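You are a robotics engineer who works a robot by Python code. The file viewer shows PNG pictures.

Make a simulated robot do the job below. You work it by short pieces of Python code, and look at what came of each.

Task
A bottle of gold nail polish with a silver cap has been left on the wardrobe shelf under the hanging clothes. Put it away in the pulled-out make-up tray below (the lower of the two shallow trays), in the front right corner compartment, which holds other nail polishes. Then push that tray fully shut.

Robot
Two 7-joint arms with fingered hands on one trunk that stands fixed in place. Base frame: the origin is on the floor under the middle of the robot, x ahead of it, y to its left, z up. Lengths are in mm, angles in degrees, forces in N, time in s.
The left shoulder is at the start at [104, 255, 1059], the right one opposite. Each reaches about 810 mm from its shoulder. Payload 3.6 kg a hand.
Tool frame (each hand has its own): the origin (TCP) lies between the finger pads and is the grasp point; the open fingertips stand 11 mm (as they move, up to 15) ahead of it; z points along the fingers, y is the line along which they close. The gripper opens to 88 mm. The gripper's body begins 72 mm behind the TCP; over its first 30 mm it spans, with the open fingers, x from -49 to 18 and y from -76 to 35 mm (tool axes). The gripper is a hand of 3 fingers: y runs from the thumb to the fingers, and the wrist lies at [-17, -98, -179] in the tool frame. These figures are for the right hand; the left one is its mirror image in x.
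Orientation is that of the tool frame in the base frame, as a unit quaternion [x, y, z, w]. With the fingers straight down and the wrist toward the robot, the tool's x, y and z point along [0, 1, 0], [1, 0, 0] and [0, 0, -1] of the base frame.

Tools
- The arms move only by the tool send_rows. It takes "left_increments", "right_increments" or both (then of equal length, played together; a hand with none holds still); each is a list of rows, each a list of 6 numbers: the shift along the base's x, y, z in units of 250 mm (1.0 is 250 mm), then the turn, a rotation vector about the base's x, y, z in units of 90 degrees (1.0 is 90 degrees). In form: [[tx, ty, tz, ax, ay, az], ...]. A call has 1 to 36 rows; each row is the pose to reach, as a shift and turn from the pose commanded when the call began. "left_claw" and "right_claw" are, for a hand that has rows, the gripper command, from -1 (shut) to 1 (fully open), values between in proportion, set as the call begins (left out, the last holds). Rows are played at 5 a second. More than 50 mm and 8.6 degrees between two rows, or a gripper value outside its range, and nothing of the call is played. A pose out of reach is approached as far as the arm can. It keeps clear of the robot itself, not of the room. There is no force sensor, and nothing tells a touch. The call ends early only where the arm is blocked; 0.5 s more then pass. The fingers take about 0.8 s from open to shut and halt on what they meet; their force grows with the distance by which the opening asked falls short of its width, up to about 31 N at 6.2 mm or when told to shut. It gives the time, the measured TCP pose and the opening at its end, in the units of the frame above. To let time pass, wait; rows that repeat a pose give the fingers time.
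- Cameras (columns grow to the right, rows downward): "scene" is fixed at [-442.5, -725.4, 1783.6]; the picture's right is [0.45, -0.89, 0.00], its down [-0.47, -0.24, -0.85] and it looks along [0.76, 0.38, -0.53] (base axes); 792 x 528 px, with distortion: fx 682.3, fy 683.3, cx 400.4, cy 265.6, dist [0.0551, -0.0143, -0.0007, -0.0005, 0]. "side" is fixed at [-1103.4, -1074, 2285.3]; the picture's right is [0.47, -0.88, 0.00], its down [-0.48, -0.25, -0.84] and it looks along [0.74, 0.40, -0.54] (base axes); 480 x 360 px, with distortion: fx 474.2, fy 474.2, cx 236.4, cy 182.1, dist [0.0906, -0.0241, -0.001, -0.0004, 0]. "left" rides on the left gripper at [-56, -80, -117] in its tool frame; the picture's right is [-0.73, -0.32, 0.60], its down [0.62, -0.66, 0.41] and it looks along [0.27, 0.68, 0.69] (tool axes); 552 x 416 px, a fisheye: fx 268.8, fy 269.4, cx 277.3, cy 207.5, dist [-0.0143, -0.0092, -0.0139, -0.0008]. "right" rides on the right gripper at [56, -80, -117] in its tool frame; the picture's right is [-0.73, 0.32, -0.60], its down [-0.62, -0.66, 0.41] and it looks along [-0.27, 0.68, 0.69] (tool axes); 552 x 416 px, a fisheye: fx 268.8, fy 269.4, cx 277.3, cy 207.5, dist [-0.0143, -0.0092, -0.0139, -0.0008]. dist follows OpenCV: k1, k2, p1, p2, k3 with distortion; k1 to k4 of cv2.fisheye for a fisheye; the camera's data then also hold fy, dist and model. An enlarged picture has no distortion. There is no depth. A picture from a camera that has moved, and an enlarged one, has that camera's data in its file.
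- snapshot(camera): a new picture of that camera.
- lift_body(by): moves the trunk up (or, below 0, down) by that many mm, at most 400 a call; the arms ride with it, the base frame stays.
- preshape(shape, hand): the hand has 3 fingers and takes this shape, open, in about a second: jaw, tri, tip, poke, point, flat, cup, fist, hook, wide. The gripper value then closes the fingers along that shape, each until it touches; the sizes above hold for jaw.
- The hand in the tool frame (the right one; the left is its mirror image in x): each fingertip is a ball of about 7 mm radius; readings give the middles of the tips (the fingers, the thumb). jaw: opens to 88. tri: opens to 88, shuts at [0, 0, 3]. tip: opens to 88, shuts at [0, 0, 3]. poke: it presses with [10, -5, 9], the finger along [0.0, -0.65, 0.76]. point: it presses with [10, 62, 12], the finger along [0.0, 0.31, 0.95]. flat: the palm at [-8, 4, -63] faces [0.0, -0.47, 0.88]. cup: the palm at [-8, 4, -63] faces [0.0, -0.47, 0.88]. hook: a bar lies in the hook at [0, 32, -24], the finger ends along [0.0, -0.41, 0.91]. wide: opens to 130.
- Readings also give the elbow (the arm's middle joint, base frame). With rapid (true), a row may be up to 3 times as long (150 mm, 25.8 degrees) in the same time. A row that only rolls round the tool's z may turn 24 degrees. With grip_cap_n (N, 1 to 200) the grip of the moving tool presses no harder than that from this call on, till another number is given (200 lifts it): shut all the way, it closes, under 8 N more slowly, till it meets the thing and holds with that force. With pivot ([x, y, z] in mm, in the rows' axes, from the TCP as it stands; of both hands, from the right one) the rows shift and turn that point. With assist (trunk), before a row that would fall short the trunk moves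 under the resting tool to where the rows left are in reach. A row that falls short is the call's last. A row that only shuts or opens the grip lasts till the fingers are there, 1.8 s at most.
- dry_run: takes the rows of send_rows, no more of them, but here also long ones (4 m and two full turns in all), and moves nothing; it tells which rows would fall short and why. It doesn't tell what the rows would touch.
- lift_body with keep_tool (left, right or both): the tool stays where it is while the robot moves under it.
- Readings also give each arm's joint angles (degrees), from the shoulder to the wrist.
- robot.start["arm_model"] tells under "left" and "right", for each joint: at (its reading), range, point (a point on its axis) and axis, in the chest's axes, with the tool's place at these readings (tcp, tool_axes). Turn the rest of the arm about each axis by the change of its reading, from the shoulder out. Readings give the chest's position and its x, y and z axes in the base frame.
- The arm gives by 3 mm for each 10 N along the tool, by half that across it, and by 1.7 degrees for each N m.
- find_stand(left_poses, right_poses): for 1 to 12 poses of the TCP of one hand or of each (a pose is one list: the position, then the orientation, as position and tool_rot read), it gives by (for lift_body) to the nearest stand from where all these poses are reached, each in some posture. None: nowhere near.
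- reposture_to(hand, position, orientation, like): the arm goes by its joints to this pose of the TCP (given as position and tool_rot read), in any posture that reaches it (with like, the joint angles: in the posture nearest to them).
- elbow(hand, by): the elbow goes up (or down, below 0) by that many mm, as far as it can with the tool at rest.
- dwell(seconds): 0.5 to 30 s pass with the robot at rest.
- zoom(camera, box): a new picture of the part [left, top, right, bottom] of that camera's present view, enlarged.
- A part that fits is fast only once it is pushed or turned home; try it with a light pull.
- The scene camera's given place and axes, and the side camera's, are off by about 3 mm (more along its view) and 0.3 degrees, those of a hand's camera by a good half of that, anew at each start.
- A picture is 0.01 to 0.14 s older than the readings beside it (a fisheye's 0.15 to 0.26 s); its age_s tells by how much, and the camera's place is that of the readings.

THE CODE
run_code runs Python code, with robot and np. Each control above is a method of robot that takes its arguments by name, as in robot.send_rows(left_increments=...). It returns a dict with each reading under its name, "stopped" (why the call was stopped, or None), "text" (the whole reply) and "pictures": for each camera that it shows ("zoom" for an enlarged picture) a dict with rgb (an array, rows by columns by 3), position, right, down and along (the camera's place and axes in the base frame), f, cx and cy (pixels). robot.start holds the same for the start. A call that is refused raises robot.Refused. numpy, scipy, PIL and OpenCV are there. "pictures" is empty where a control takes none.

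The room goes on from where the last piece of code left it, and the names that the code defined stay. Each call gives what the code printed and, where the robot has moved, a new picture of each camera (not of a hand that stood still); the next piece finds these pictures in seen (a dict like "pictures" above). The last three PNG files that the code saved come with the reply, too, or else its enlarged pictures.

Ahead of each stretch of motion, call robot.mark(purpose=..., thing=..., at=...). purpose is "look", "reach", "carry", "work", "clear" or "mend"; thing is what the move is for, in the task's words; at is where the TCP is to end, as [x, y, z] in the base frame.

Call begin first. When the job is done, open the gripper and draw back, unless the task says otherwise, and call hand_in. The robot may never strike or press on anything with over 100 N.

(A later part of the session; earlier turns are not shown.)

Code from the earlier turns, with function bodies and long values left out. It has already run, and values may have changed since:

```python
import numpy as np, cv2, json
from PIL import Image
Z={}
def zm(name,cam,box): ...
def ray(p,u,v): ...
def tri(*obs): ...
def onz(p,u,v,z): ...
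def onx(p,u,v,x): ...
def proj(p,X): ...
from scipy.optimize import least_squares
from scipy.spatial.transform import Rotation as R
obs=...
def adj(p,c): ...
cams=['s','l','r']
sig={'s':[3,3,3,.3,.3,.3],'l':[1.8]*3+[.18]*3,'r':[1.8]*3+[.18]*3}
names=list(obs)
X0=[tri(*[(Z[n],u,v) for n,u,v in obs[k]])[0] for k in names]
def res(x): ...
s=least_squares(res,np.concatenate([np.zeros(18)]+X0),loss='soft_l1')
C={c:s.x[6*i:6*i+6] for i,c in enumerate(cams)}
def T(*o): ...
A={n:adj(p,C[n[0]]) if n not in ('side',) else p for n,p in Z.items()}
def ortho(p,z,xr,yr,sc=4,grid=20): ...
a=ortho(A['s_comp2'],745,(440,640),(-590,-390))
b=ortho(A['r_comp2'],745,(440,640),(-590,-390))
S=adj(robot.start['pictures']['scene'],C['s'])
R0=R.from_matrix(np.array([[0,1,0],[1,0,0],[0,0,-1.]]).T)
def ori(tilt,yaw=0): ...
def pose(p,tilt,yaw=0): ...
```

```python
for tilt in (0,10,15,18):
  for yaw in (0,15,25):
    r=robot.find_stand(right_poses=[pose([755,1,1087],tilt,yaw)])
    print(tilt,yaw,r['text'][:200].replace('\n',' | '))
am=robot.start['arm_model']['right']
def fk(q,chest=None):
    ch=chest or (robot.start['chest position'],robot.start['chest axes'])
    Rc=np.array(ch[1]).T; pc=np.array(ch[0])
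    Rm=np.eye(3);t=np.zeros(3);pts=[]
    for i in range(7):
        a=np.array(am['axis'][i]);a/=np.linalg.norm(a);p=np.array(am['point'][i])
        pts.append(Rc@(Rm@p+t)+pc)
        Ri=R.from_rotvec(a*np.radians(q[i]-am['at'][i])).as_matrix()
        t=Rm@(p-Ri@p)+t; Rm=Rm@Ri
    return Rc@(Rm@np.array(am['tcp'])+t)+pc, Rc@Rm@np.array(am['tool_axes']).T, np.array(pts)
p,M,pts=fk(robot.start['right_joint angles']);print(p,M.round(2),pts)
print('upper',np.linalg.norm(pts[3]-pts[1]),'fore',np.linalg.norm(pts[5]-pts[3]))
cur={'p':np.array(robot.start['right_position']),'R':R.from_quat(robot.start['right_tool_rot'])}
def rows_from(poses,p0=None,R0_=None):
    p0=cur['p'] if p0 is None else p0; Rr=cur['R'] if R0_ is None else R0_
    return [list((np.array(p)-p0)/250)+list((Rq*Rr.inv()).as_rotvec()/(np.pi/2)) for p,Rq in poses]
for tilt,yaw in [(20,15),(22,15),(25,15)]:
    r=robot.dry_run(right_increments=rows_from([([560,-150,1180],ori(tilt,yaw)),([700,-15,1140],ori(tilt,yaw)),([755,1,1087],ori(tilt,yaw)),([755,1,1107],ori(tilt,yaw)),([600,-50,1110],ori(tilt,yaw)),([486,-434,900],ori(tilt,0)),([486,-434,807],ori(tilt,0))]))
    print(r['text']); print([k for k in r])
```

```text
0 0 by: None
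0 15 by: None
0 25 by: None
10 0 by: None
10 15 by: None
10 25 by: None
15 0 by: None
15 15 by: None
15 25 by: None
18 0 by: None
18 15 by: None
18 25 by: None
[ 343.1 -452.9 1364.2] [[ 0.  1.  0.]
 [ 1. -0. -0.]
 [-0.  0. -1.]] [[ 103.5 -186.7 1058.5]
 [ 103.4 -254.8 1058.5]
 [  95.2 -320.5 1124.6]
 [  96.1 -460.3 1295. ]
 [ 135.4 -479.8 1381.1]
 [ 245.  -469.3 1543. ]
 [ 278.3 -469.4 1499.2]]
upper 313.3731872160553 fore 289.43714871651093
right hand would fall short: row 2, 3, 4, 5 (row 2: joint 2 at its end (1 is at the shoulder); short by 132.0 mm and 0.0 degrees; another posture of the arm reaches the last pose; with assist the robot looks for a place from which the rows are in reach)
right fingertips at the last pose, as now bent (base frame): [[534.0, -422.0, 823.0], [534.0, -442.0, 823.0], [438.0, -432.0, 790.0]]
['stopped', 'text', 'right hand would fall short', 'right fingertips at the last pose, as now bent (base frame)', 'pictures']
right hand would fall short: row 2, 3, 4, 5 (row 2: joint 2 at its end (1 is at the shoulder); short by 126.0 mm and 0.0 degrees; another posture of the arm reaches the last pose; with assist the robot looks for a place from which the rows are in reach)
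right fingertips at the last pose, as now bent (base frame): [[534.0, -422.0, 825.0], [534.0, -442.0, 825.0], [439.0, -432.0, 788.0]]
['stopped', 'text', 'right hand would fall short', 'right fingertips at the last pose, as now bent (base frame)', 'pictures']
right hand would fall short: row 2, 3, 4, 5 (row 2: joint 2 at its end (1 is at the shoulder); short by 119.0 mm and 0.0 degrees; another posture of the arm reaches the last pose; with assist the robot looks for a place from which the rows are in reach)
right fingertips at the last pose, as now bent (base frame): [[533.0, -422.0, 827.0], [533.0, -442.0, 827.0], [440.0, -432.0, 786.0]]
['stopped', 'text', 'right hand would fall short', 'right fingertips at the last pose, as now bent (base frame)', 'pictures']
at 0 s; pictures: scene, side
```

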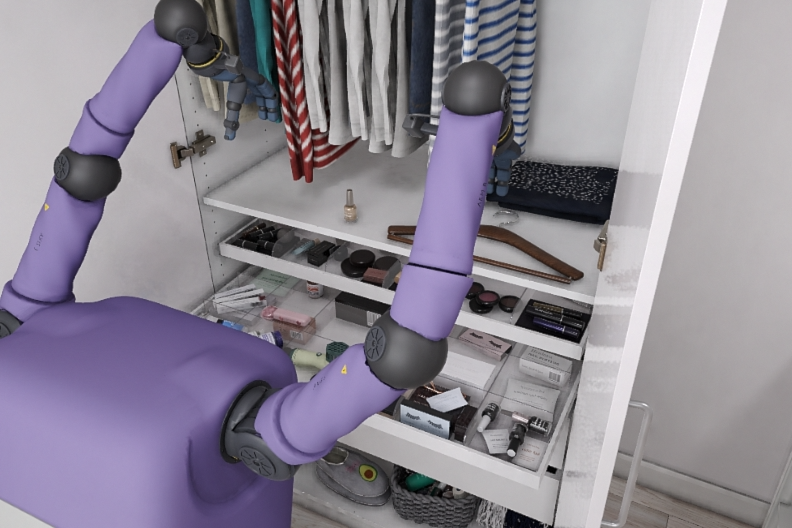

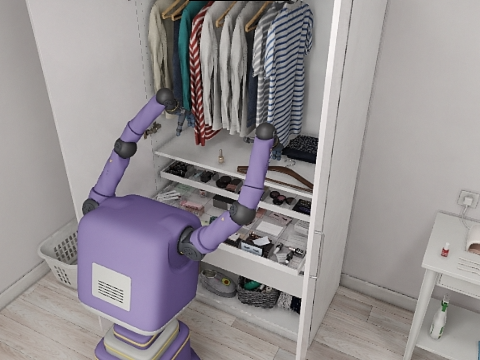

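```python
lo=np.array([r_[0] for r_ in am['range']]);hi=np.array([r_[1] for r_ in am['range']])
def ik(p,Rq,q0,w=0.0,qref=None):
    Mt=Rq.as_matrix()
    def f(q):
        pp,M,_=fk(q)
        r=np.concatenate([pp-p,R.from_matrix(M@Mt.T).as_rotvec()*200])
        return np.concatenate([r,w*(q-(q0 if qref is None else qref))]) if w else r
    s=least_squares(f,np.clip(q0,lo+.1,hi-.1),bounds=(lo,hi),max_nfev=60)
    return s.x,np.linalg.norm(s.fun[:6])
rng=np.random.default_rng(0)
def sols(p,Rq,n=25):
    out=[]
    for i in range(n):
        q,e=ik(np.array(p,float),Rq,rng.uniform(lo,hi))
        if e<0.5: out.append(q)
    return sorted(out,key=lambda q:(q[5]>0,q[2]))
for tilt,yaw in [(22,15),(25,20)]:
    print('pick',tilt,yaw)
    for q in sols([755,1,1087],ori(tilt,yaw),30): print(q,'elbow',fk(q)[2][3],'margin',np.minimum(q-lo,hi-q).min().round(1))
print('place')
for q in sols([486,-434,807],ori(22,0),30): print(q,'elbow',fk(q)[2][3],'margin',np.minimum(q-lo,hi-q).min().round(1))
```

```text
pick 22 15
[ 142.5   -7.8 -147.    52.6  126.9  -26.3   38.3] elbow [ 354.8 -196.8 1236.4] margin 0.0
[ 137.3   -1.9 -130.7   52.6  104.2  -34.    45.6] elbow [ 370.1 -222.4 1219.8] margin 16.3
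[116.    4.2 -81.   52.5  59.2 -57.7  40.8] elbow [ 407.2 -249.2 1135.1] margin 27.2
[112.6   3.4 -73.4  52.5  53.2 -60.8  38.3] elbow [ 410.4 -245.8 1120.7] margin 26.4
[ 93.  -22.   -2.   52.5  -7.1 -74.7   4.1] elbow [ 393.1 -137.  1038.8] margin 1.0
[ 106.7    0.8  -59.4   52.5 -138.    66.  -146.9] elbow [ 413.9 -234.3 1095.4] margin 23.8
pick 25 20
[ 132.     4.7 -117.1   56.6   88.1  -34.7   45.7] elbow [ 383.  -254.9 1200. ] margin 27.7
[118.1   7.8 -87.8  56.6  64.8 -49.5  40.4] elbow [ 404.9 -268.4 1143. ] margin 30.8
[ 90.3 -21.8  -0.1  56.6  -3.4 -73.   -2.3] elbow [ 392.7 -139.  1024.8] margin 1.2
[ 136.8    1.6 -128.7   56.6  -80.    28.5 -135.3] elbow [ 372.3 -240.7 1218.9] margin 18.3
[ 123.9    7.4  -99.8   56.6 -106.2   43.7 -136.6] elbow [ 397.  -266.5 1167.5] margin 30.4
place
[  88.    97.1 -102.7  126.6    7.4  -29.9   82. ] elbow [  91.7 -567.9 1055. ] margin 17.4
[ 59.3  97.1 -76.4 126.6   2.4 -29.6  89.6] elbow [ 100.3 -567.9 1070.9] margin 17.4
[ 53.9  97.3 -71.4 126.6   1.4 -29.6  91.1] elbow [ 102.1 -567.8 1074. ] margin 17.4
[ 20.5 100.9 -42.1 126.6  -7.5 -29.9 104.6] elbow [ 119.4 -564.8 1101.1] margin 17.4
[  5.3 105.7 -30.7 126.6 -15.3 -31.2 116.7] elbow [ 137.2 -559.2 1124.9] margin 17.4
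[ -9.7 116.2 -23.6 126.6 -27.7 -35.9 138. ] elbow [ 176.6 -539.8 1166.3] margin 17.4
[ -7.6  44.6  24.2 126.6  40.6 -53.3  13.3] elbow [  54.1 -482.4  848.8] margin 17.4
[-26.   67.5  24.9 126.6  30.1 -37.4  43.9] elbow [  56.3 -547.7  957.5] margin 17.4
[ -4.1  38.9  25.5 126.6  41.2 -57.6   7.2] elbow [  60.7 -460.7  826.2] margin 17.4
[ -0.3  32.7  27.4 126.6  41.3 -62.6   0.7] elbow [  71.4 -434.5  803.8] margin 17.4
[ 24.1  -0.2  45.  126.6  31.4 -89.  -34.8] elbow [ 185.4 -274.2  756.7] margin 17.4
[ 137.5  103.5 -145.4  126.6 -159.4   32.7 -118.8] elbow [  70.5 -562.  1006.4] margin 1.6
[ 130.9  101.6 -140.4  126.6 -162.2   31.9 -114.2] elbow [  74.8 -564.2 1017.7] margin 1.8
[ 127.2  100.7 -137.4  126.6 -163.6   31.5 -112.1] elbow [  76.9 -565.  1022.9] margin 0.4
[ 126.4  100.6 -136.7  126.6 -163.8   31.5 -111.7] elbow [  77.3 -565.2 1023.9] margin 0.2
[ 125.9  100.5 -136.4  126.6 -164.    31.4 -111.4] elbow [  77.6 -565.2 1024.5] margin 0.0
[ 125.9  100.5 -136.3  126.6 -164.    31.4 -111.4] elbow [  77.6 -565.2 1024.6] margin 0.0
[-12.2 118.9 -23.1 126.6 150.   37.4 -37.5] elbow [ 186.9 -533.5 1174.9] margin 14.0
[-12.5 119.2 -23.1 126.6 149.7  37.6 -37. ] elbow [ 188.1 -532.8 1175.9] margin 14.3
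[-17.4 125.5 -22.9 126.6 145.3  41.5 -27.4] elbow [ 212.9 -515.5 1193.7] margin 17.4
[   8.6   19.    32.9  126.6 -140.7   73.6  166.8] elbow [ 107.1 -371.3  767.6] margin 5.2
at 0 s; pictures: none, as the robot has not moved
```

```python
qs=np.array(robot.start['right_joint angles'])
def family(p,Rq,q0,j3s):
    out=[]
    for j3 in j3s:
        def f(x):
            q=np.array([x[0],x[1],j3,*x[2:]]);pp,M,_=fk(q)
            return np.concatenate([pp-p,R.from_matrix(M@Rq.as_matrix().T).as_rotvec()*200])
        idx=[0,1,3,4,5,6]
        s=least_squares(f,np.clip(np.array(q0)[idx],lo[idx]+.1,hi[idx]-.1),bounds=(lo[idx],hi[idx]))
        q=np.array([s.x[0],s.x[1],j3,*s.x[2:]])
        if np.linalg.norm(s.fun)<1: out.append(q);q0=q
    return out
def swing(qa,qb,show=False):
    pa=fk(qa)[0];pb=fk(qb)[0];d=(pb-pa)/np.linalg.norm(pb-pa);dev=0;ymin=0;xmax=0;zmin=9999
    for t in np.linspace(0,1,11):
        p,M,pts=fk(qa+(qb-qa)*t);dev=max(dev,np.linalg.norm(np.cross(p-pa,d)));ymin=min(ymin,p[1],pts[5][1]);xmax=max(xmax,p[0]);zmin=min(zmin,p[2])
        if show: print(round(t,1),'tcp',p,'wrist',pts[5],'elbow',pts[3],'z',M[:,2].round(2))
    return dict(dev=round(dev),ymin=round(ymin),xmax=round(xmax),zmin=round(zmin))
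for P in ([620,-40,1140],[560,-120,1150]):
    print(P)
    for q in family(np.array(P,float),ori(20,15),[70,0,-20,90,10,-80,10],[-10,-20,-30,-45,-60,-75,-90]):
        print(q,fk(q)[2][3],swing(qs,q))
```

```text
[620, -40, 1140]
[  86.2  -18.8  -10.    91.8   -2.6 -109.6    6. ] [ 393.3 -149.5 1002.7] {'dev': 435, 'ymin': -696, 'xmax': 661, 'zmin': 926}
[  88.9   -9.   -20.    91.8   11.1 -108.8   17.5] [ 407.8 -196.4 1012.1] {'dev': 415, 'ymin': -690, 'xmax': 657, 'zmin': 945}
[  93.1   -0.   -30.    91.8   23.8 -105.6   28.1] [ 415.3 -240.1 1031.4] {'dev': 396, 'ymin': -685, 'xmax': 654, 'zmin': 967}
[101.3  10.7 -45.   91.8  39.6 -97.9  40.7] [ 414.2 -292.7 1071.9] {'dev': 371, 'ymin': -681, 'xmax': 650, 'zmin': 998}
[111.1  18.  -60.   91.8  51.7 -88.7  49.7] [ 402.5 -327.5 1117.7] {'dev': 353, 'ymin': -679, 'xmax': 647, 'zmin': 1023}
[121.8  22.2 -75.   91.8  61.5 -78.9  56.2] [ 384.  -346.6 1163.6] {'dev': 339, 'ymin': -680, 'xmax': 646, 'zmin': 1044}
[132.8  23.5 -90.   91.8  70.1 -68.9  60.8] [ 361.  -352.7 1207.8] {'dev': 327, 'ymin': -683, 'xmax': 647, 'zmin': 1063}
[560, -120, 1150]
[  94.4   16.6  -30.   109.5   41.4 -112.9   36.3] [ 407.  -330.2 1040. ] {'dev': 326, 'ymin': -648, 'xmax': 583, 'zmin': 1028}
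[ 103.9   28.1  -45.   109.5   54.5 -101.4   47.2] [ 387.9 -383.6 1085.2] {'dev': 303, 'ymin': -644, 'xmax': 580, 'zmin': 1057}
[114.8  35.2 -60.  109.5  63.3 -90.6  53.7] [ 363.6 -414.4 1129.5] {'dev': 290, 'ymin': -644, 'xmax': 579, 'zmin': 1077}
[126.5  39.1 -75.  109.5  69.8 -80.7  58. ] [ 337.9 -429.9 1170.4] {'dev': 282, 'ymin': -647, 'xmax': 578, 'zmin': 1092}
[138.5  40.3 -90.  109.5  75.4 -71.1  61.1] [ 311.4 -434.7 1208.8] {'dev': 275, 'ymin': -651, 'xmax': 582, 'zmin': 1104}
at 0 s; pictures: none, as the robot has not moved
```

```python
import itertools,time
t0=time.time()
res_={}
for x,y,z in itertools.product((380,450,520),(-450,-380,-300),(1000,1080,1160)):
    r=robot.dry_run(right_increments=rows_from([([x,y,z],ori(15,5)),([600,-80,1140],ori(20,15)),([700,-15,1130],ori(20,15)),([755,1,1087],ori(20,15))]))
    res_[x,y,z]=r['right hand would fall short']
    print(x,y,z,str(res_[x,y,z])[:130])
print(time.time()-t0)
```

```text
Traceback (most recent call last):
  File "code13", line 6, in <module>
    res_[x,y,z]=r['right hand would fall short']
                ~^^^^^^^^^^^^^^^^^^^^^^^^^^^^^^^
KeyError: 'right hand would fall short'
at 0 s; pictures: scene, side
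```

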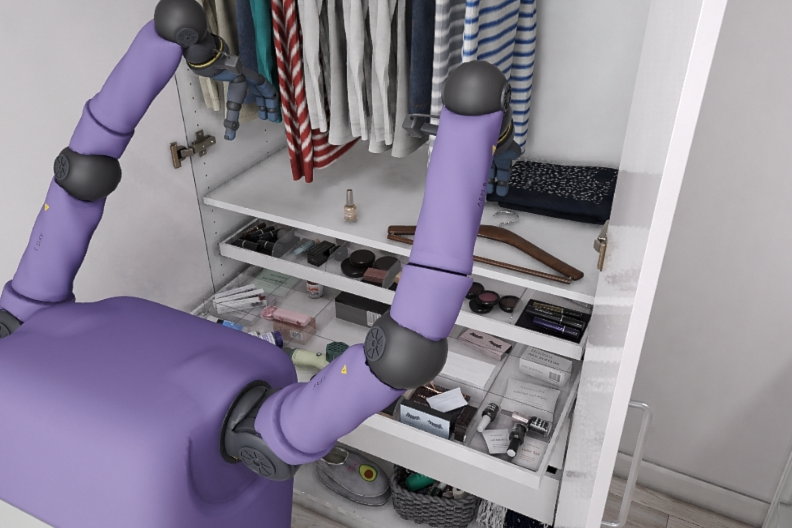

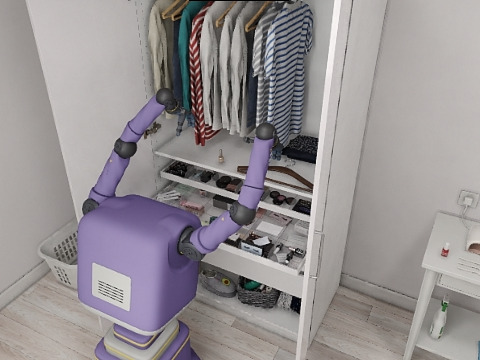

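```python
print(r['text'])
t0=time.time()
def dry(poses):
    r=robot.dry_run(right_increments=rows_from(poses)); return r.get('right hand would fall short','OK')
for x,y,z in itertools.product((380,450,520),(-450,-380,-300),(1000,1080,1160)):
    print(x,y,z,str(dry([([x,y,z],ori(15,5)),([600,-80,1140],ori(20,15)),([700,-15,1130],ori(20,15)),([755,1,1087],ori(20,15))]))[:110])
print(time.time()-t0)
```

```text
every row is in reach
right fingertips at the last pose, as now bent (base frame): [[799.0, 26.0, 1103.0], [804.0, 6.0, 1103.0], [709.0, -9.0, 1070.0]]
380 -450 1000 OK
380 -450 1080 OK
380 -450 1160 row 2, 3, 4 (row 2: joint 2 at its end (1 is at the shoulder); short by 12.0 mm and 0.0 degrees; another postu
380 -380 1000 row 1, 2 (row 1: joint 4 at its end (1 is at the shoulder); short by 31.0 mm and 1.0 degrees; another posture 
380 -380 1080 OK
380 -380 1160 row 2, 3, 4 (row 2: joint 2 at its end (1 is at the shoulder); short by 13.0 mm and 0.0 degrees; another postu
380 -300 1000 row 1, 2, 3, 4 (row 1: joint 4 at its end (1 is at the shoulder); short by 84.0 mm and 3.0 degrees; another po
380 -300 1080 row 1, 2, 3, 4 (row 1: joint 4 at its end (1 is at the shoulder); short by 15.0 mm and 1.0 degrees; another po
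380 -300 1160 row 2, 3, 4 (row 2: joint 2 at its end (1 is at the shoulder); short by 13.0 mm and 0.0 degrees; another postu
450 -450 1000 OK
450 -450 1080 OK
450 -450 1160 row 2, 3, 4 (row 2: joint 2 at its end (1 is at the shoulder); short by 13.0 mm and 0.0 degrees; another postu
450 -380 1000 OK
450 -380 1080 row 2, 3, 4 (row 2: joint 2 at its end (1 is at the shoulder); short by 12.0 mm and 0.0 degrees; another postu
450 -380 1160 row 2, 3, 4 (row 2: joint 2 at its end (1 is at the shoulder); short by 13.0 mm and 1.0 degrees; another postu
450 -300 1000 row 1, 2, 3, 4 (row 1: joint 4 at its end (1 is at the shoulder); short by 12.0 mm and 1.0 degrees; another po
450 -300 1080 row 2, 3, 4 (row 2: joint 2 at its end (1 is at the shoulder); short by 13.0 mm and 0.0 degrees; another postu
450 -300 1160 row 2, 3, 4 (row 2: joint 2 at its end (1 is at the shoulder); short by 13.0 mm and 1.0 degrees; another postu
520 -450 1000 OK
520 -450 1080 row 2, 3, 4 (row 2: joint 2 at its end (1 is at the shoulder); short by 11.0 mm and 0.0 degrees; another postu
520 -450 1160 row 2, 3, 4 (row 2: joint 2 at its end (1 is at the shoulder); short by 12.0 mm and 0.0 degrees; another postu
520 -380 1000 row 2, 3, 4 (row 2: joint 2 at its end (1 is at the shoulder); short by 13.0 mm and 0.0 degrees; another postu
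520 -380 1080 row 2, 3, 4 (row 2: joint 2 at its end (1 is at the shoulder); short by 12.0 mm and 0.0 degrees; another postu
520 -380 1160 row 2, 3, 4 (row 2: joint 2 at its end (1 is at the shoulder); short by 14.0 mm and 1.0 degrees; another postu
520 -300 1000 row 2, 3, 4 (row 2: joint 2 at its end (1 is at the shoulder); short by 12.0 mm and 1.0 degrees; another postu
520 -300 1080 row 2, 3, 4 (row 2: joint 2 at its end (1 is at the shoulder); short by 14.0 mm and 1.0 degrees; another postu
520 -300 1160 row 2, 3, 4 (row 2: joint 2 at its end (1 is at the shoulder); short by 14.0 mm and 1.0 degrees; another postu
14.529968976974487
at 0 s; pictures: scene, side
```

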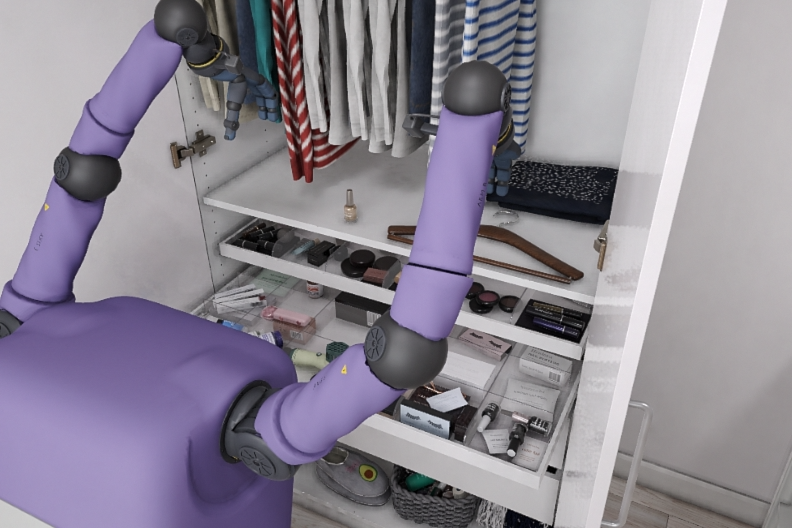

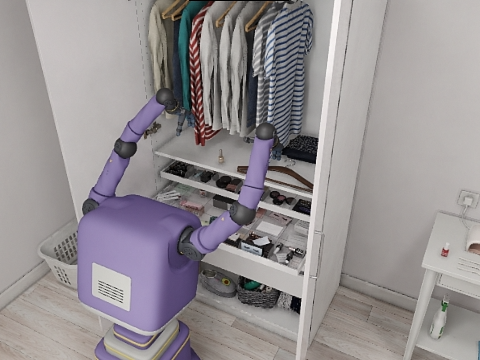

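```python
from scipy.interpolate import PchipInterpolator, CubicSpline
def path(wps,vmax=42,acc=14,p0=None,R_0=None,vend=None):
    """wps: list of (pos,Rot). Returns poses sampled with a trapezoid speed profile (mm per row)."""
    p0=cur['p'] if p0 is None else np.array(p0,float); Rr=cur['R'] if R_0 is None else R_0
    P=np.array([p0]+[np.array(w[0],float) for w in wps]); V=np.array([np.zeros(3)]+[(w[1]*Rr.inv()).as_rotvec() for w in wps])
    seg=np.maximum(np.linalg.norm(np.diff(P,axis=0),axis=1),1e-3); s=np.concatenate([[0],np.cumsum(seg)])
    fp=PchipInterpolator(s,P); fv=PchipInterpolator(s,V)
    ss=np.linspace(0,s[-1],2000); dP=np.linalg.norm(np.diff(fp(ss),axis=0),axis=1); dV=np.degrees(np.linalg.norm(np.diff(fv(ss),axis=0),axis=1))*5.6
    L=np.concatenate([[0],np.cumsum(np.maximum(dP,dV))])
    dec=acc if vend is None else vend
    v=np.minimum(vmax,np.minimum(np.sqrt(2*acc*np.maximum(L,1e-2)),np.sqrt(2*dec*np.maximum(L[-1]-L,1e-2))))
    t=np.concatenate([[0],np.cumsum(np.diff(L)/((v[1:]+v[:-1])/2))]); n=int(np.ceil(t[-1]))
    sk=np.interp(np.linspace(0,t[-1],n+1)[1:],t,ss)
    return [(fp(x),R.from_rotvec(fv(x))*Rr) for x in sk]
def show(r):
    print({k:v for k,v in r.items() if k.startswith('right') or k in('stopped','time_s','chest position','chest axes')})
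def go(poses,**kw):
    r=robot.send_rows(right_increments=rows_from(poses),**kw); show(r)
    cur['p']=np.array(poses[-1][0]);cur['R']=poses[-1][1];cur['last']=r
    return r
for via in ([420,-425,1060],[410,-430,1080],[425,-425,1030],[410,-420,1050]):
    w=[([375,-452,1200],ori(7,2)),(via,ori(15,5)),([510,-270,via[2]+10],ori(20,12)),([600,-110,1105],ori(20,15)),([665,-23,1118],ori(20,15))]
    ps=path(w)
    print(via,len(ps),dry(ps+[([740,-3,1110],ori(20,15)),([755,1,1087],ori(20,15))]),'|',dry(ps+[([740,-3,1110],ori(17,15)),([755,1,1087],ori(15,15))]))
```

```text
[420, -425, 1060] 22 OK | OK
[410, -430, 1080] 22 OK | OK
[425, -425, 1030] 23 OK | OK
[410, -420, 1050] 23 OK | OK
at 0 s; pictures: scene, side
```

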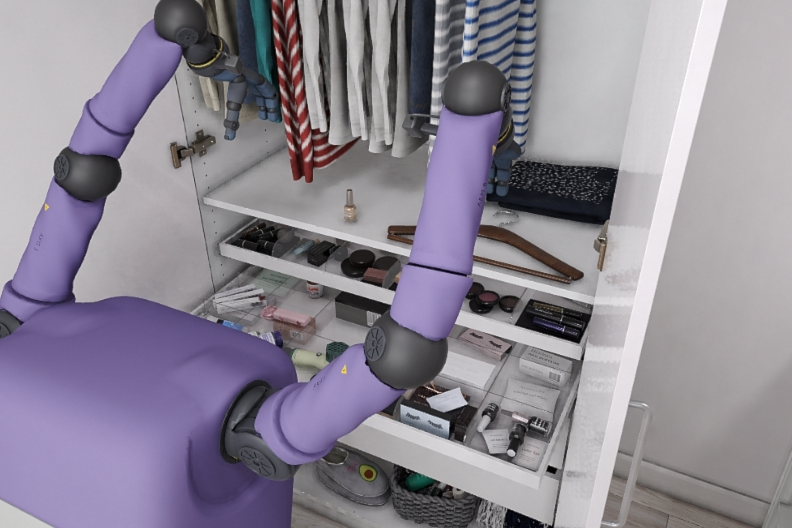

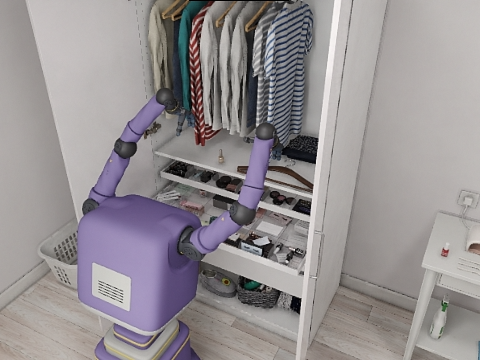

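```python
w=[([375,-452,1200],ori(7,2)),([415,-425,1060],ori(15,5)),([510,-270,1068],ori(19,12)),([600,-110,1105],ori(19,15)),([668,-22,1118],ori(18,15))]
ps=path(w); d=dry(ps+[([740,-3,1110],ori(17,15)),([755,1,1087],ori(15,15))]); print(len(ps),d)
assert d=='OK'
robot.mark(purpose='reach',thing='bottle of gold nail polish',at=[755,1,1087])
r=go(ps,right_claw=0.3)
```

```text
22 OK
{'stopped': None, 'time_s': 5.9, 'right_position': [666.5, -19.7, 1119.1], 'right_tool_rot': [0.601, 0.784, 0.125, 0.095], 'right_gripper_width': 58.5, 'right_shape': 'jaw', 'right_fingertips': [[9.6, 36.3, 3.2], [-10.0, 35.7, 4.0], [-0.3, -36.5, 2.4]], 'right_joint angles': [103.1, 7.4, -49.4, 79.4, 39.9, -89.8, 38.4], 'right_elbow': [414.9, -273.9, 1079.3], "right joints allow a turn about the tool's z of": [80.0, -80.0], 'chest position': [89.6, -0.4, 1062.6], 'chest axes': [[0.9748, 0.0001, -0.2233], [0.0, 1.0, 0.0003], [0.2233, -0.0003, 0.9748]]}
at 6 s; pictures: scene, right, side
```

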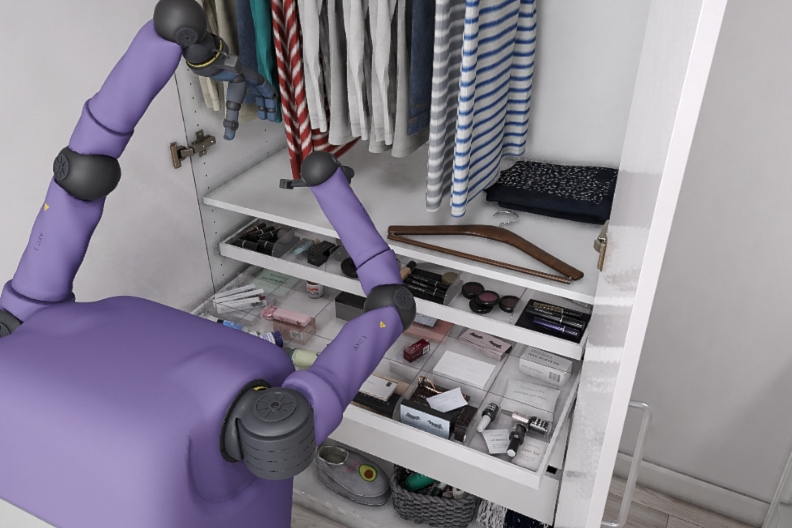

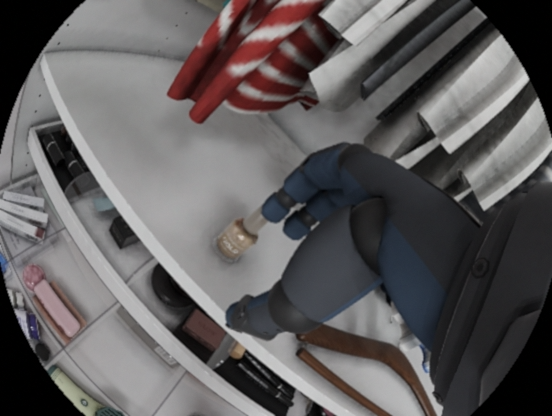

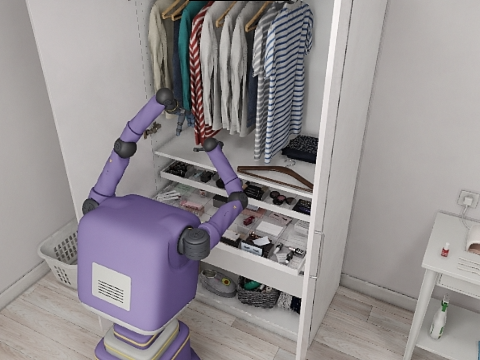

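```python
P1=seen['right']; Z['r1']=P1
print({k:v for k,v in P1.items() if k!='rgb'})
zm('r1_b','right',[200,190,310,280])
zm('r1_sl','right',[380,60,552,240])
zm('l1_b','left',[250,130,380,240])
```

```text
{'position': array([ 543.7,    5.3, 1205. ]), 'right': array([ 0.3, -0.7,  0.7]), 'down': array([-0.3, -0.7, -0.6]), 'along': array([ 0.9, -0. , -0.4]), 'f': 268.8, 'cx': 277.3, 'cy': 207.5, 'fy': 269.4, 'dist': array([-0., -0., -0., -0.]), 'model': 'fisheye', 'age_s': 0.247}
r1_b {'position': [543.7, 5.3, 1205.0], 'right': [0.3033, -0.6811, 0.6665], 'down': [-0.3264, -0.7313, -0.5989], 'along': [0.8952, -0.036, -0.4441], 'f': 1283.9, 'cx': 390.6, 'cy': 135.9, 'age_s': 0.247} (552, 552, 3)
r1_sl {'position': [543.7, 5.3, 1205.0], 'right': [0.3033, -0.6811, 0.6665], 'down': [-0.3264, -0.7313, -0.5989], 'along': [0.8952, -0.036, -0.4441], 'f': 233.1, 'cx': 51.9, 'cy': 499.7, 'age_s': 0.247} (552, 552, 3)
l1_b {'position': [334.6, -76.1, 1492.0], 'right': [-0.3184, -0.7342, -0.5996], 'down': [-0.6655, 0.6237, -0.4102], 'along': [0.6751, 0.2683, -0.6872], 'f': 1058.9, 'cx': 111.2, 'cy': 373.9, 'age_s': 0.225} (552, 552, 3)
at 6 s; pictures: 096_zoom.png, 097_zoom.png, 098_zoom.png
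```

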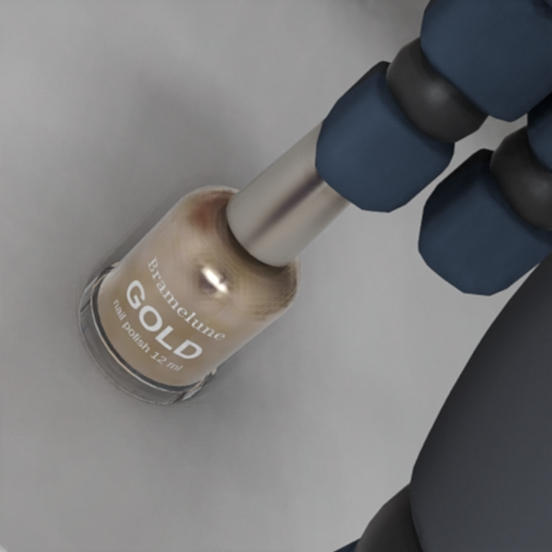

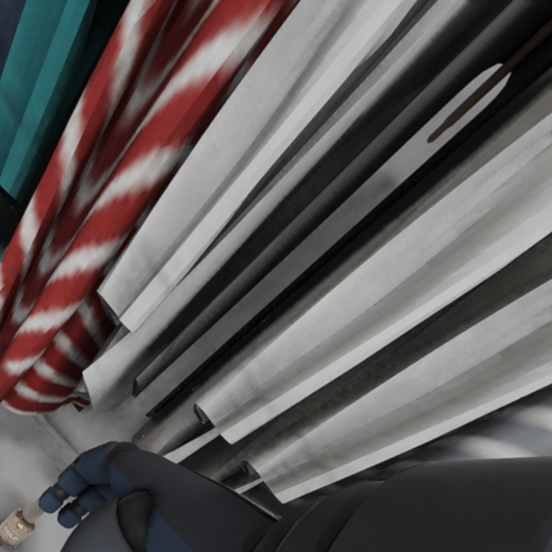

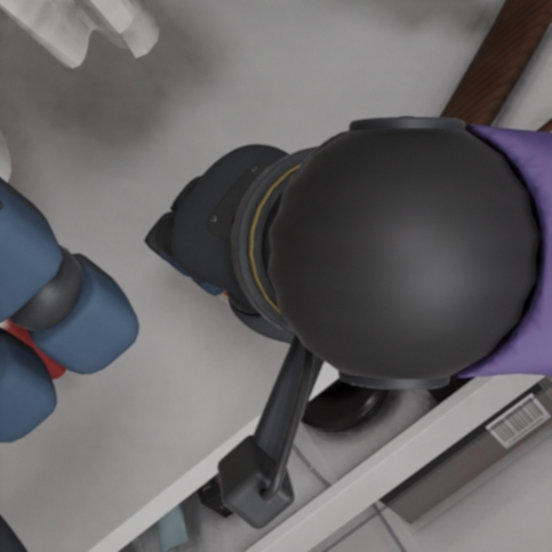

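```python
def crop(p,box,sc=4,step=10):
    im=np.ascontiguousarray(p['rgb'][box[1]:box[3],box[0]:box[2]]); im=cv2.resize(im,None,fx=sc,fy=sc,interpolation=cv2.INTER_CUBIC)
    for u in range(-(-box[0]//step)*step,box[2],step):
        x=int((u-box[0]+.5)*sc); cv2.line(im,(x,0),(x,6),(255,0,0),1)
        if u%(2*step)==0: cv2.putText(im,str(u),(x-12,18),0,0.4,(255,0,0),1)
        for v in range(-(-box[1]//step)*step,box[3],step): cv2.circle(im,(x,int((v-box[1]+.5)*sc)),1,(255,0,0),-1)
    for v in range(-(-box[1]//step)*step,box[3],step):
        y=int((v-box[1]+.5)*sc)
        if v%(2*step)==0: cv2.putText(im,str(v),(2,y+4),0,0.4,(255,0,0),1)
    return im
a=crop(Z['s_bottle'],(300,270,420,400),5);b=crop(Z['l_bottle'],(240,260,360,390),5);c=crop(Z['r_bottle'],(310,345,370,410),10,5)
d=crop(Z['r1_b'],(100,250,230,380),5)
Image.fromarray(np.vstack([np.hstack([a,b]),np.hstack([c,d[:,:600]])])).save('lab.png')
zm('r1_lc','right',[10,30,110,160])
zm('r1_h','right',[270,310,370,400])
Image.fromarray(Z['r1_lc']['rgb']).save('a.png');Image.fromarray(Z['r1_h']['rgb']).save('b.png')
```

```text
r1_lc {'position': [543.7, 5.3, 1205.0], 'right': [0.3033, -0.6811, 0.6665], 'down': [-0.3264, -0.7313, -0.5989], 'along': [0.8952, -0.036, -0.4441], 'f': 285.1, 'cx': 611.2, 'cy': 611.2, 'age_s': 0.247} (552, 552, 3)
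r1_h {'position': [543.7, 5.3, 1205.0], 'right': [0.3033, -0.6811, 0.6665], 'down': [-0.3264, -0.7313, -0.5989], 'along': [0.8952, -0.036, -0.4441], 'f': 1022.8, 'cx': 60.9, 'cy': -410.1, 'age_s': 0.247} (552, 552, 3)
at 6 s; pictures: lab.png, a.png, b.png
```

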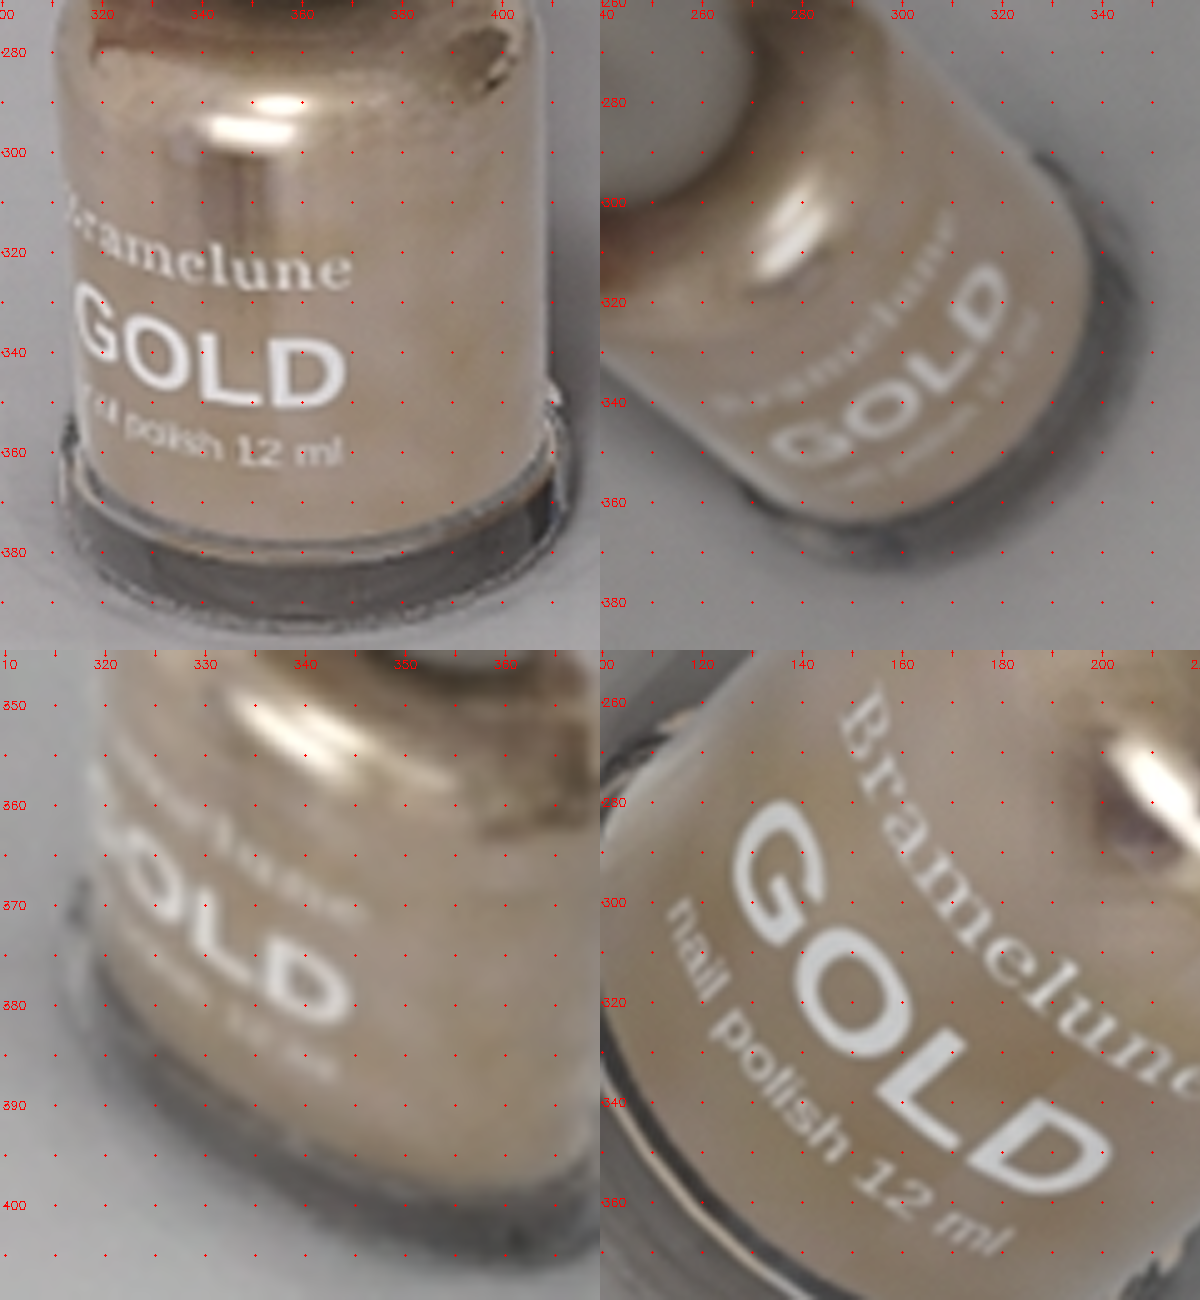

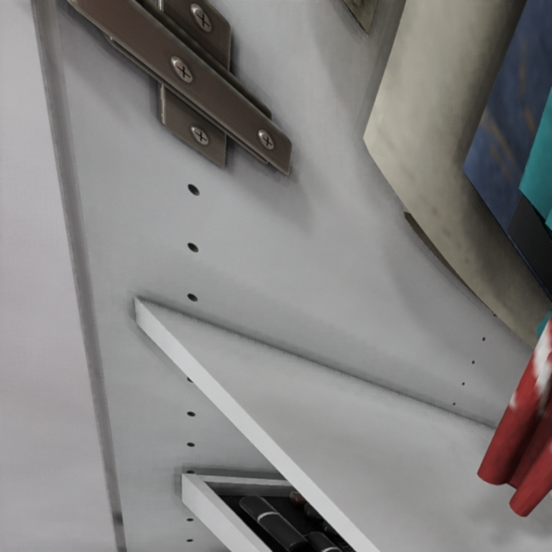

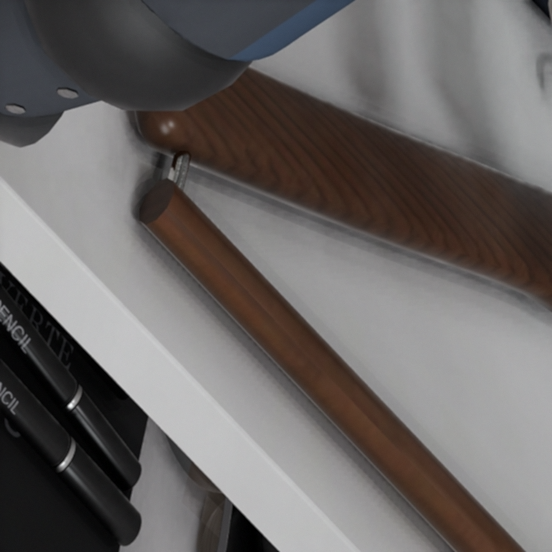

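```python
obs.update({
'O':[('s_bottle',331,340),('l_bottle',294.5,341.5),('r_bottle',324.7,367),('r1_b',150,318.5)],
'D':[('s_bottle',361,344.3),('l_bottle',315.5,319.5),('r_bottle',340.3,378),('r1_b',188.5,349)],
'Lc':[('s_bottle',341.5,348),('l_bottle',305,337),('r_bottle',329,373.5),('r1_b',157.5,337)],
'hole1':[('r_lc',86,106),('r1_lc',193,189)],
'hole2':[('r_lc',104,150),('r1_lc',192,247)],
'hole3':[('r_lc',121,188),('r1_lc',192,297),('s_lc',309,58)],
'screw':[('r_lc',103,57),('r1_lc',265,139)],
})
obs['shelfL'].append(('r1_lc',134,297)); obs['upL'].append(('r1_lc',182,475))
def view(n): return n.split('_')[0]
def adj2(p,m,e):
    # m: mount error in camera axes; e: pose error of that view in base axes
    B=np.stack([p['right'],p['down'],p['along']],1)
    return adj(p,np.concatenate([B@m[:3]+e[:3],B@m[3:]+e[3:]]))
def bundle(obs,extra=None):
    views=sorted({view(n) for k in obs for n,_,_ in obs[k]}); names=list(obs)
    X0=[tri(*[(Z[n],u,v) for n,u,v in obs[k]])[0] for k in names]
    nv=len(views); o=18+6*nv
    def cam(x,n):
        i=cams.index(n[0]); j=views.index(view(n)) if view(n) in views else None
        return adj2(Z[n],x[6*i:6*i+6],x[18+6*j:24+6*j] if j is not None else np.zeros(6))
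    def res(x):
        r=[]
        for i,c in enumerate(cams): r+=list(x[6*i:6*i+6]/np.array(sig[c]))
        for j,vw in enumerate(views): r+=list(x[18+6*j:24+6*j]/(np.array([.8]*3+[.1]*3) if vw[0]!='s' else 0.01))
        cache={}
        for j,k in enumerate(names):
            X=x[o+3*j:o+3*j+3]
            for n,u,v in obs[k]:
                if n not in cache: cache[n]=cam(x,n)
                r+=list((proj(cache[n],X)[0]-[u,v])/1.0)
        return np.array(r)
    s=least_squares(res,np.concatenate([np.zeros(o)]+X0),loss='soft_l1',x_scale='jac',max_nfev=60)
    print('mount',np.round(s.x[:18].reshape(3,6),2).tolist()); print('views',dict(zip(views,np.round(s.x[18:o].reshape(-1,6),2).tolist()))); print('rms',np.sqrt(np.mean(s.fun[o:]**2)).round(2))
    pts={k:s.x[o+3*j:o+3*j+3] for j,k in enumerate(names)}
    return pts,(lambda n:cam(s.x,n)),s.x
pts,camf,xs_=bundle(obs)
for k,v in pts.items(): print(k,v)
A={n:camf(n) for n in Z}
print('sleeve1',T(('l_clothes',290,383),('r1_sl',230,443),('r_clothes',347,242)))
print('sleeve2',T(('l_clothes',316,358),('r1_sl',283,503),('r_clothes',376,269)))
print('sleeve0',T(('s_clothes',270,289),('r1_sl',131,331),('r_clothes',288,181)))
def ringpts(c,r,z): 
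    a=np.linspace(0,2*np.pi,60); return np.stack([c[0]+r*np.cos(a),c[1]+r*np.sin(a),np.full(60,z)],1)
def overlay(n,rings,sc=2):
    im=cv2.resize(np.ascontiguousarray(Z[n]['rgb']),None,fx=sc,fy=sc,interpolation=cv2.INTER_CUBIC)
    for P in rings:
        uv=(proj(A[n],P)+.5)*sc-.5
        cv2.polylines(im,[np.round(uv*8).astype(np.int32)],False,(255,0,0),1,cv2.LINE_AA,3)
    return im
ct=pts['captop']
rings=[ringpts(ct,7,ct[2]),ringpts(ct,8.5,ct[2]-37),ringpts(ct,15.5,ct[2]-76)]
Image.fromarray(np.hstack([overlay('r1_b',rings)[100:900,100:800],overlay('s_bottle',rings)[150:950,500:950],overlay('l_bottle',rings)[150:950,280:760]])).save('ov.png')
```

```text
mount [[-0.94, 0.22, 3.16, -0.31, 0.04, -0.02], [0.52, 0.24, 2.24, -0.03, -0.17, 0.0], [1.92, 0.71, -2.59, 0.0, -0.05, -0.04]]
views {'l': [0.13, 0.03, -0.29, 0.03, -0.02, 0.02], 'r': [-0.44, -0.28, 0.46, -0.0, 0.01, 0.03], 'r1': [0.18, 0.12, -0.03, 0.01, 0.01, -0.01], 's': [0.0, 0.0, -0.0, -0.0, 0.0, -0.0]}
rms 0.4
captop [ 747.    -1.9 1106.5]
trayR [ 452.9 -567.1  768.3]
trayRin [ 463.3 -558.8  765.6]
blackcap [ 480.3 -501.6  774.5]
whitecap [ 514.7 -425.7  770. ]
cross [ 594.9 -410.5  798.2]
st1 [ 471.4 -463.3  761.8]
st2 [ 554.2 -471.1  754.6]
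w1 [ 703.1 -423.3  753.1]
w2 [ 717.4 -534.9  750.9]
shelfR [ 688.1 -581.3 1031.9]
shelfL [ 687.4  376.4 1031.2]
upR [ 701.4 -567.6  896.1]
upRb [ 701.6 -567.7  862.2]
upL [700.8 362.8 895.7]
pin [ 726.4 -526.2 1038.8]
trayRb [ 453.5 -567.7  734.1]
O [ 733.7    0.8 1048.3]
D [ 735.9   -8.5 1048.1]
Lc [ 733.8   -2.7 1046.5]
hole1 [ 713.9  381.4 1108.1]
hole2 [ 713.6  381.  1075.9]
hole3 [ 713.4  379.9 1044.5]
screw [ 731.8  360.2 1160.2]
sleeve1 (array([ 729.8,  -54.3, 1237.8]), [6.2, 1.9, 5.1])
sleeve2 (array([ 731. , -106.1, 1238.1]), [10.2, 4.2, 8.1])
sleeve0 (array([ 733.1,   46.2, 1241.3]), [2.2, 2.0, 0.5])
at 6 s; pictures: ov.png
```

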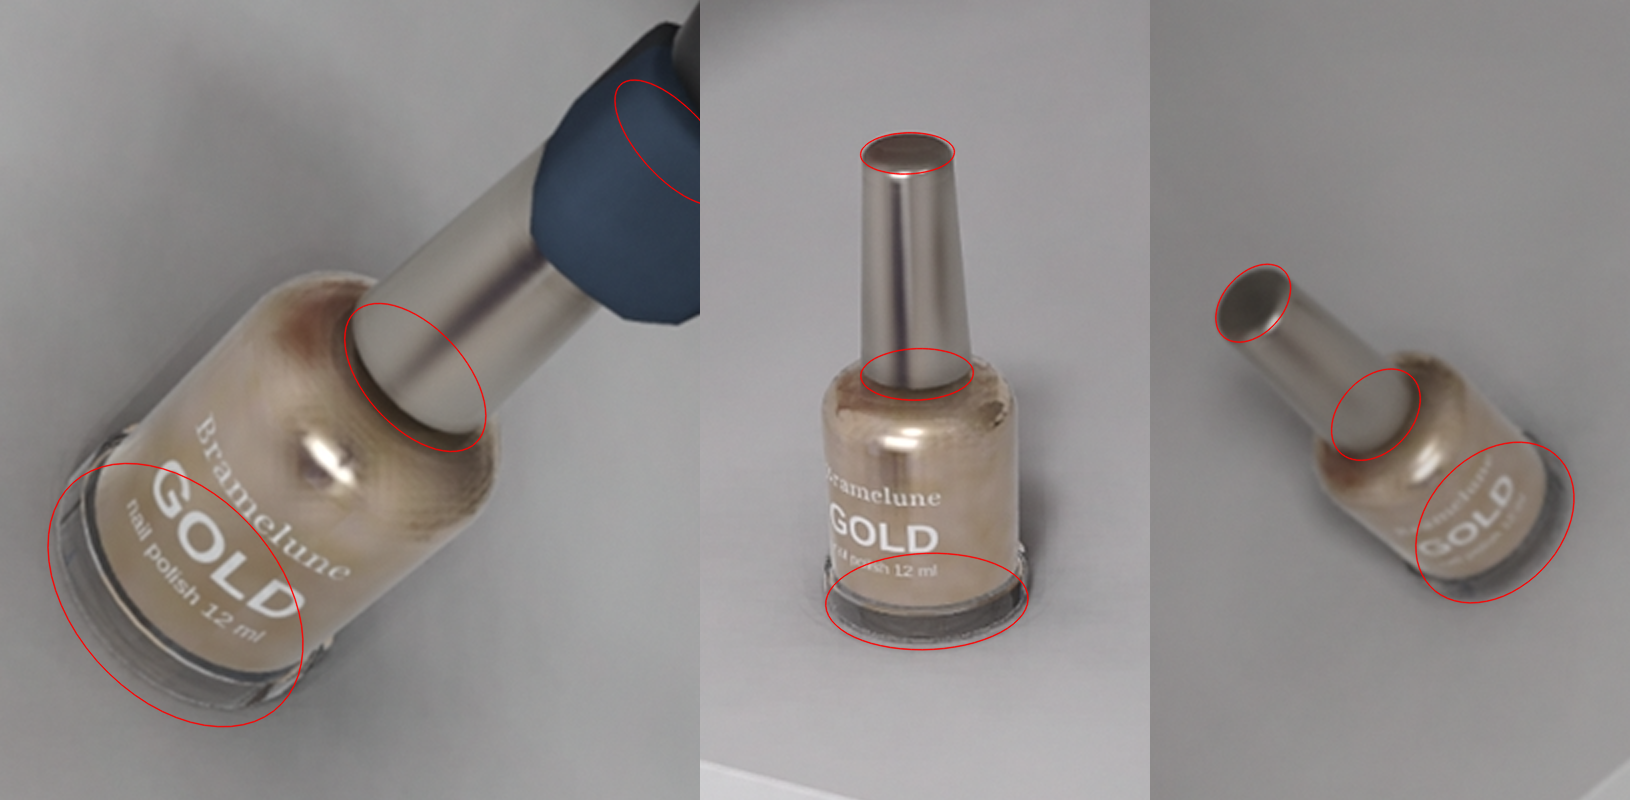

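```python
def tips(r):
    Rq=R.from_quat(r['right_tool_rot']); return np.array(r['right_position'])+Rq.apply(np.array(r['right_fingertips']))
zm('r1_f','right',[200,160,360,350]); A['r1_f']=camf('r1_f')
im=np.ascontiguousarray(Z['r1_f']['rgb']).copy()
for t in tips(cur['last']):
    for pp,col in((A['r1_f'],(255,0,0)),(Z['r1_f'],(0,255,0))):
        uv=proj(pp,t)[0]; dist=(t-pp['position'])@pp['along']
        cv2.circle(im,tuple(np.round(uv).astype(int).tolist()),int(round(7*pp['f']/dist)),col,1,cv2.LINE_AA)
Image.fromarray(cv2.resize(im,None,fx=2,fy=2,interpolation=cv2.INTER_CUBIC)).save('f.png')
G=np.array([745.5,-2.3,1092]);RG=ori(13,15)
ps=path([([700,-14,1118],ori(16,15)),([729,-6.7,1114],ori(14,15)),([741,-3.5,1103],ori(13,15)),(G,RG)],vmax=20,acc=8,vend=4)
print(len(ps),dry(ps)); print(np.array([p for p,_ in ps]))
print(dry(ps+[([740,-4,1107],RG),([660,-30,1112],RG),([560,-200,1080],ori(13,8)),([490,-420,920],ori(13,0)),([486,-433,812],ori(13,0))]))
```

```text
r1_f {'position': [543.7, 5.3, 1205.0], 'right': [0.3033, -0.6811, 0.6665], 'down': [-0.3264, -0.7313, -0.5989], 'along': [0.8952, -0.036, -0.4441], 'f': 692.6, 'cx': 267.2, 'cy': 127.5, 'age_s': 0.247} (552, 552, 3)
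9 OK
[[ 671.5  -21.1 1118. ]
 [ 681.6  -18.6 1118. ]
 [ 697.9  -14.5 1118. ]
 [ 715.5  -10.1 1116.8]
 [ 730.    -6.4 1113.6]
 [ 738.9   -4.1 1106. ]
 [ 743.3   -2.9 1098.7]
 [ 745.    -2.4 1093.8]
 [ 745.5   -2.3 1092. ]]
OK
at 6 s; pictures: scene, side, f.png
```

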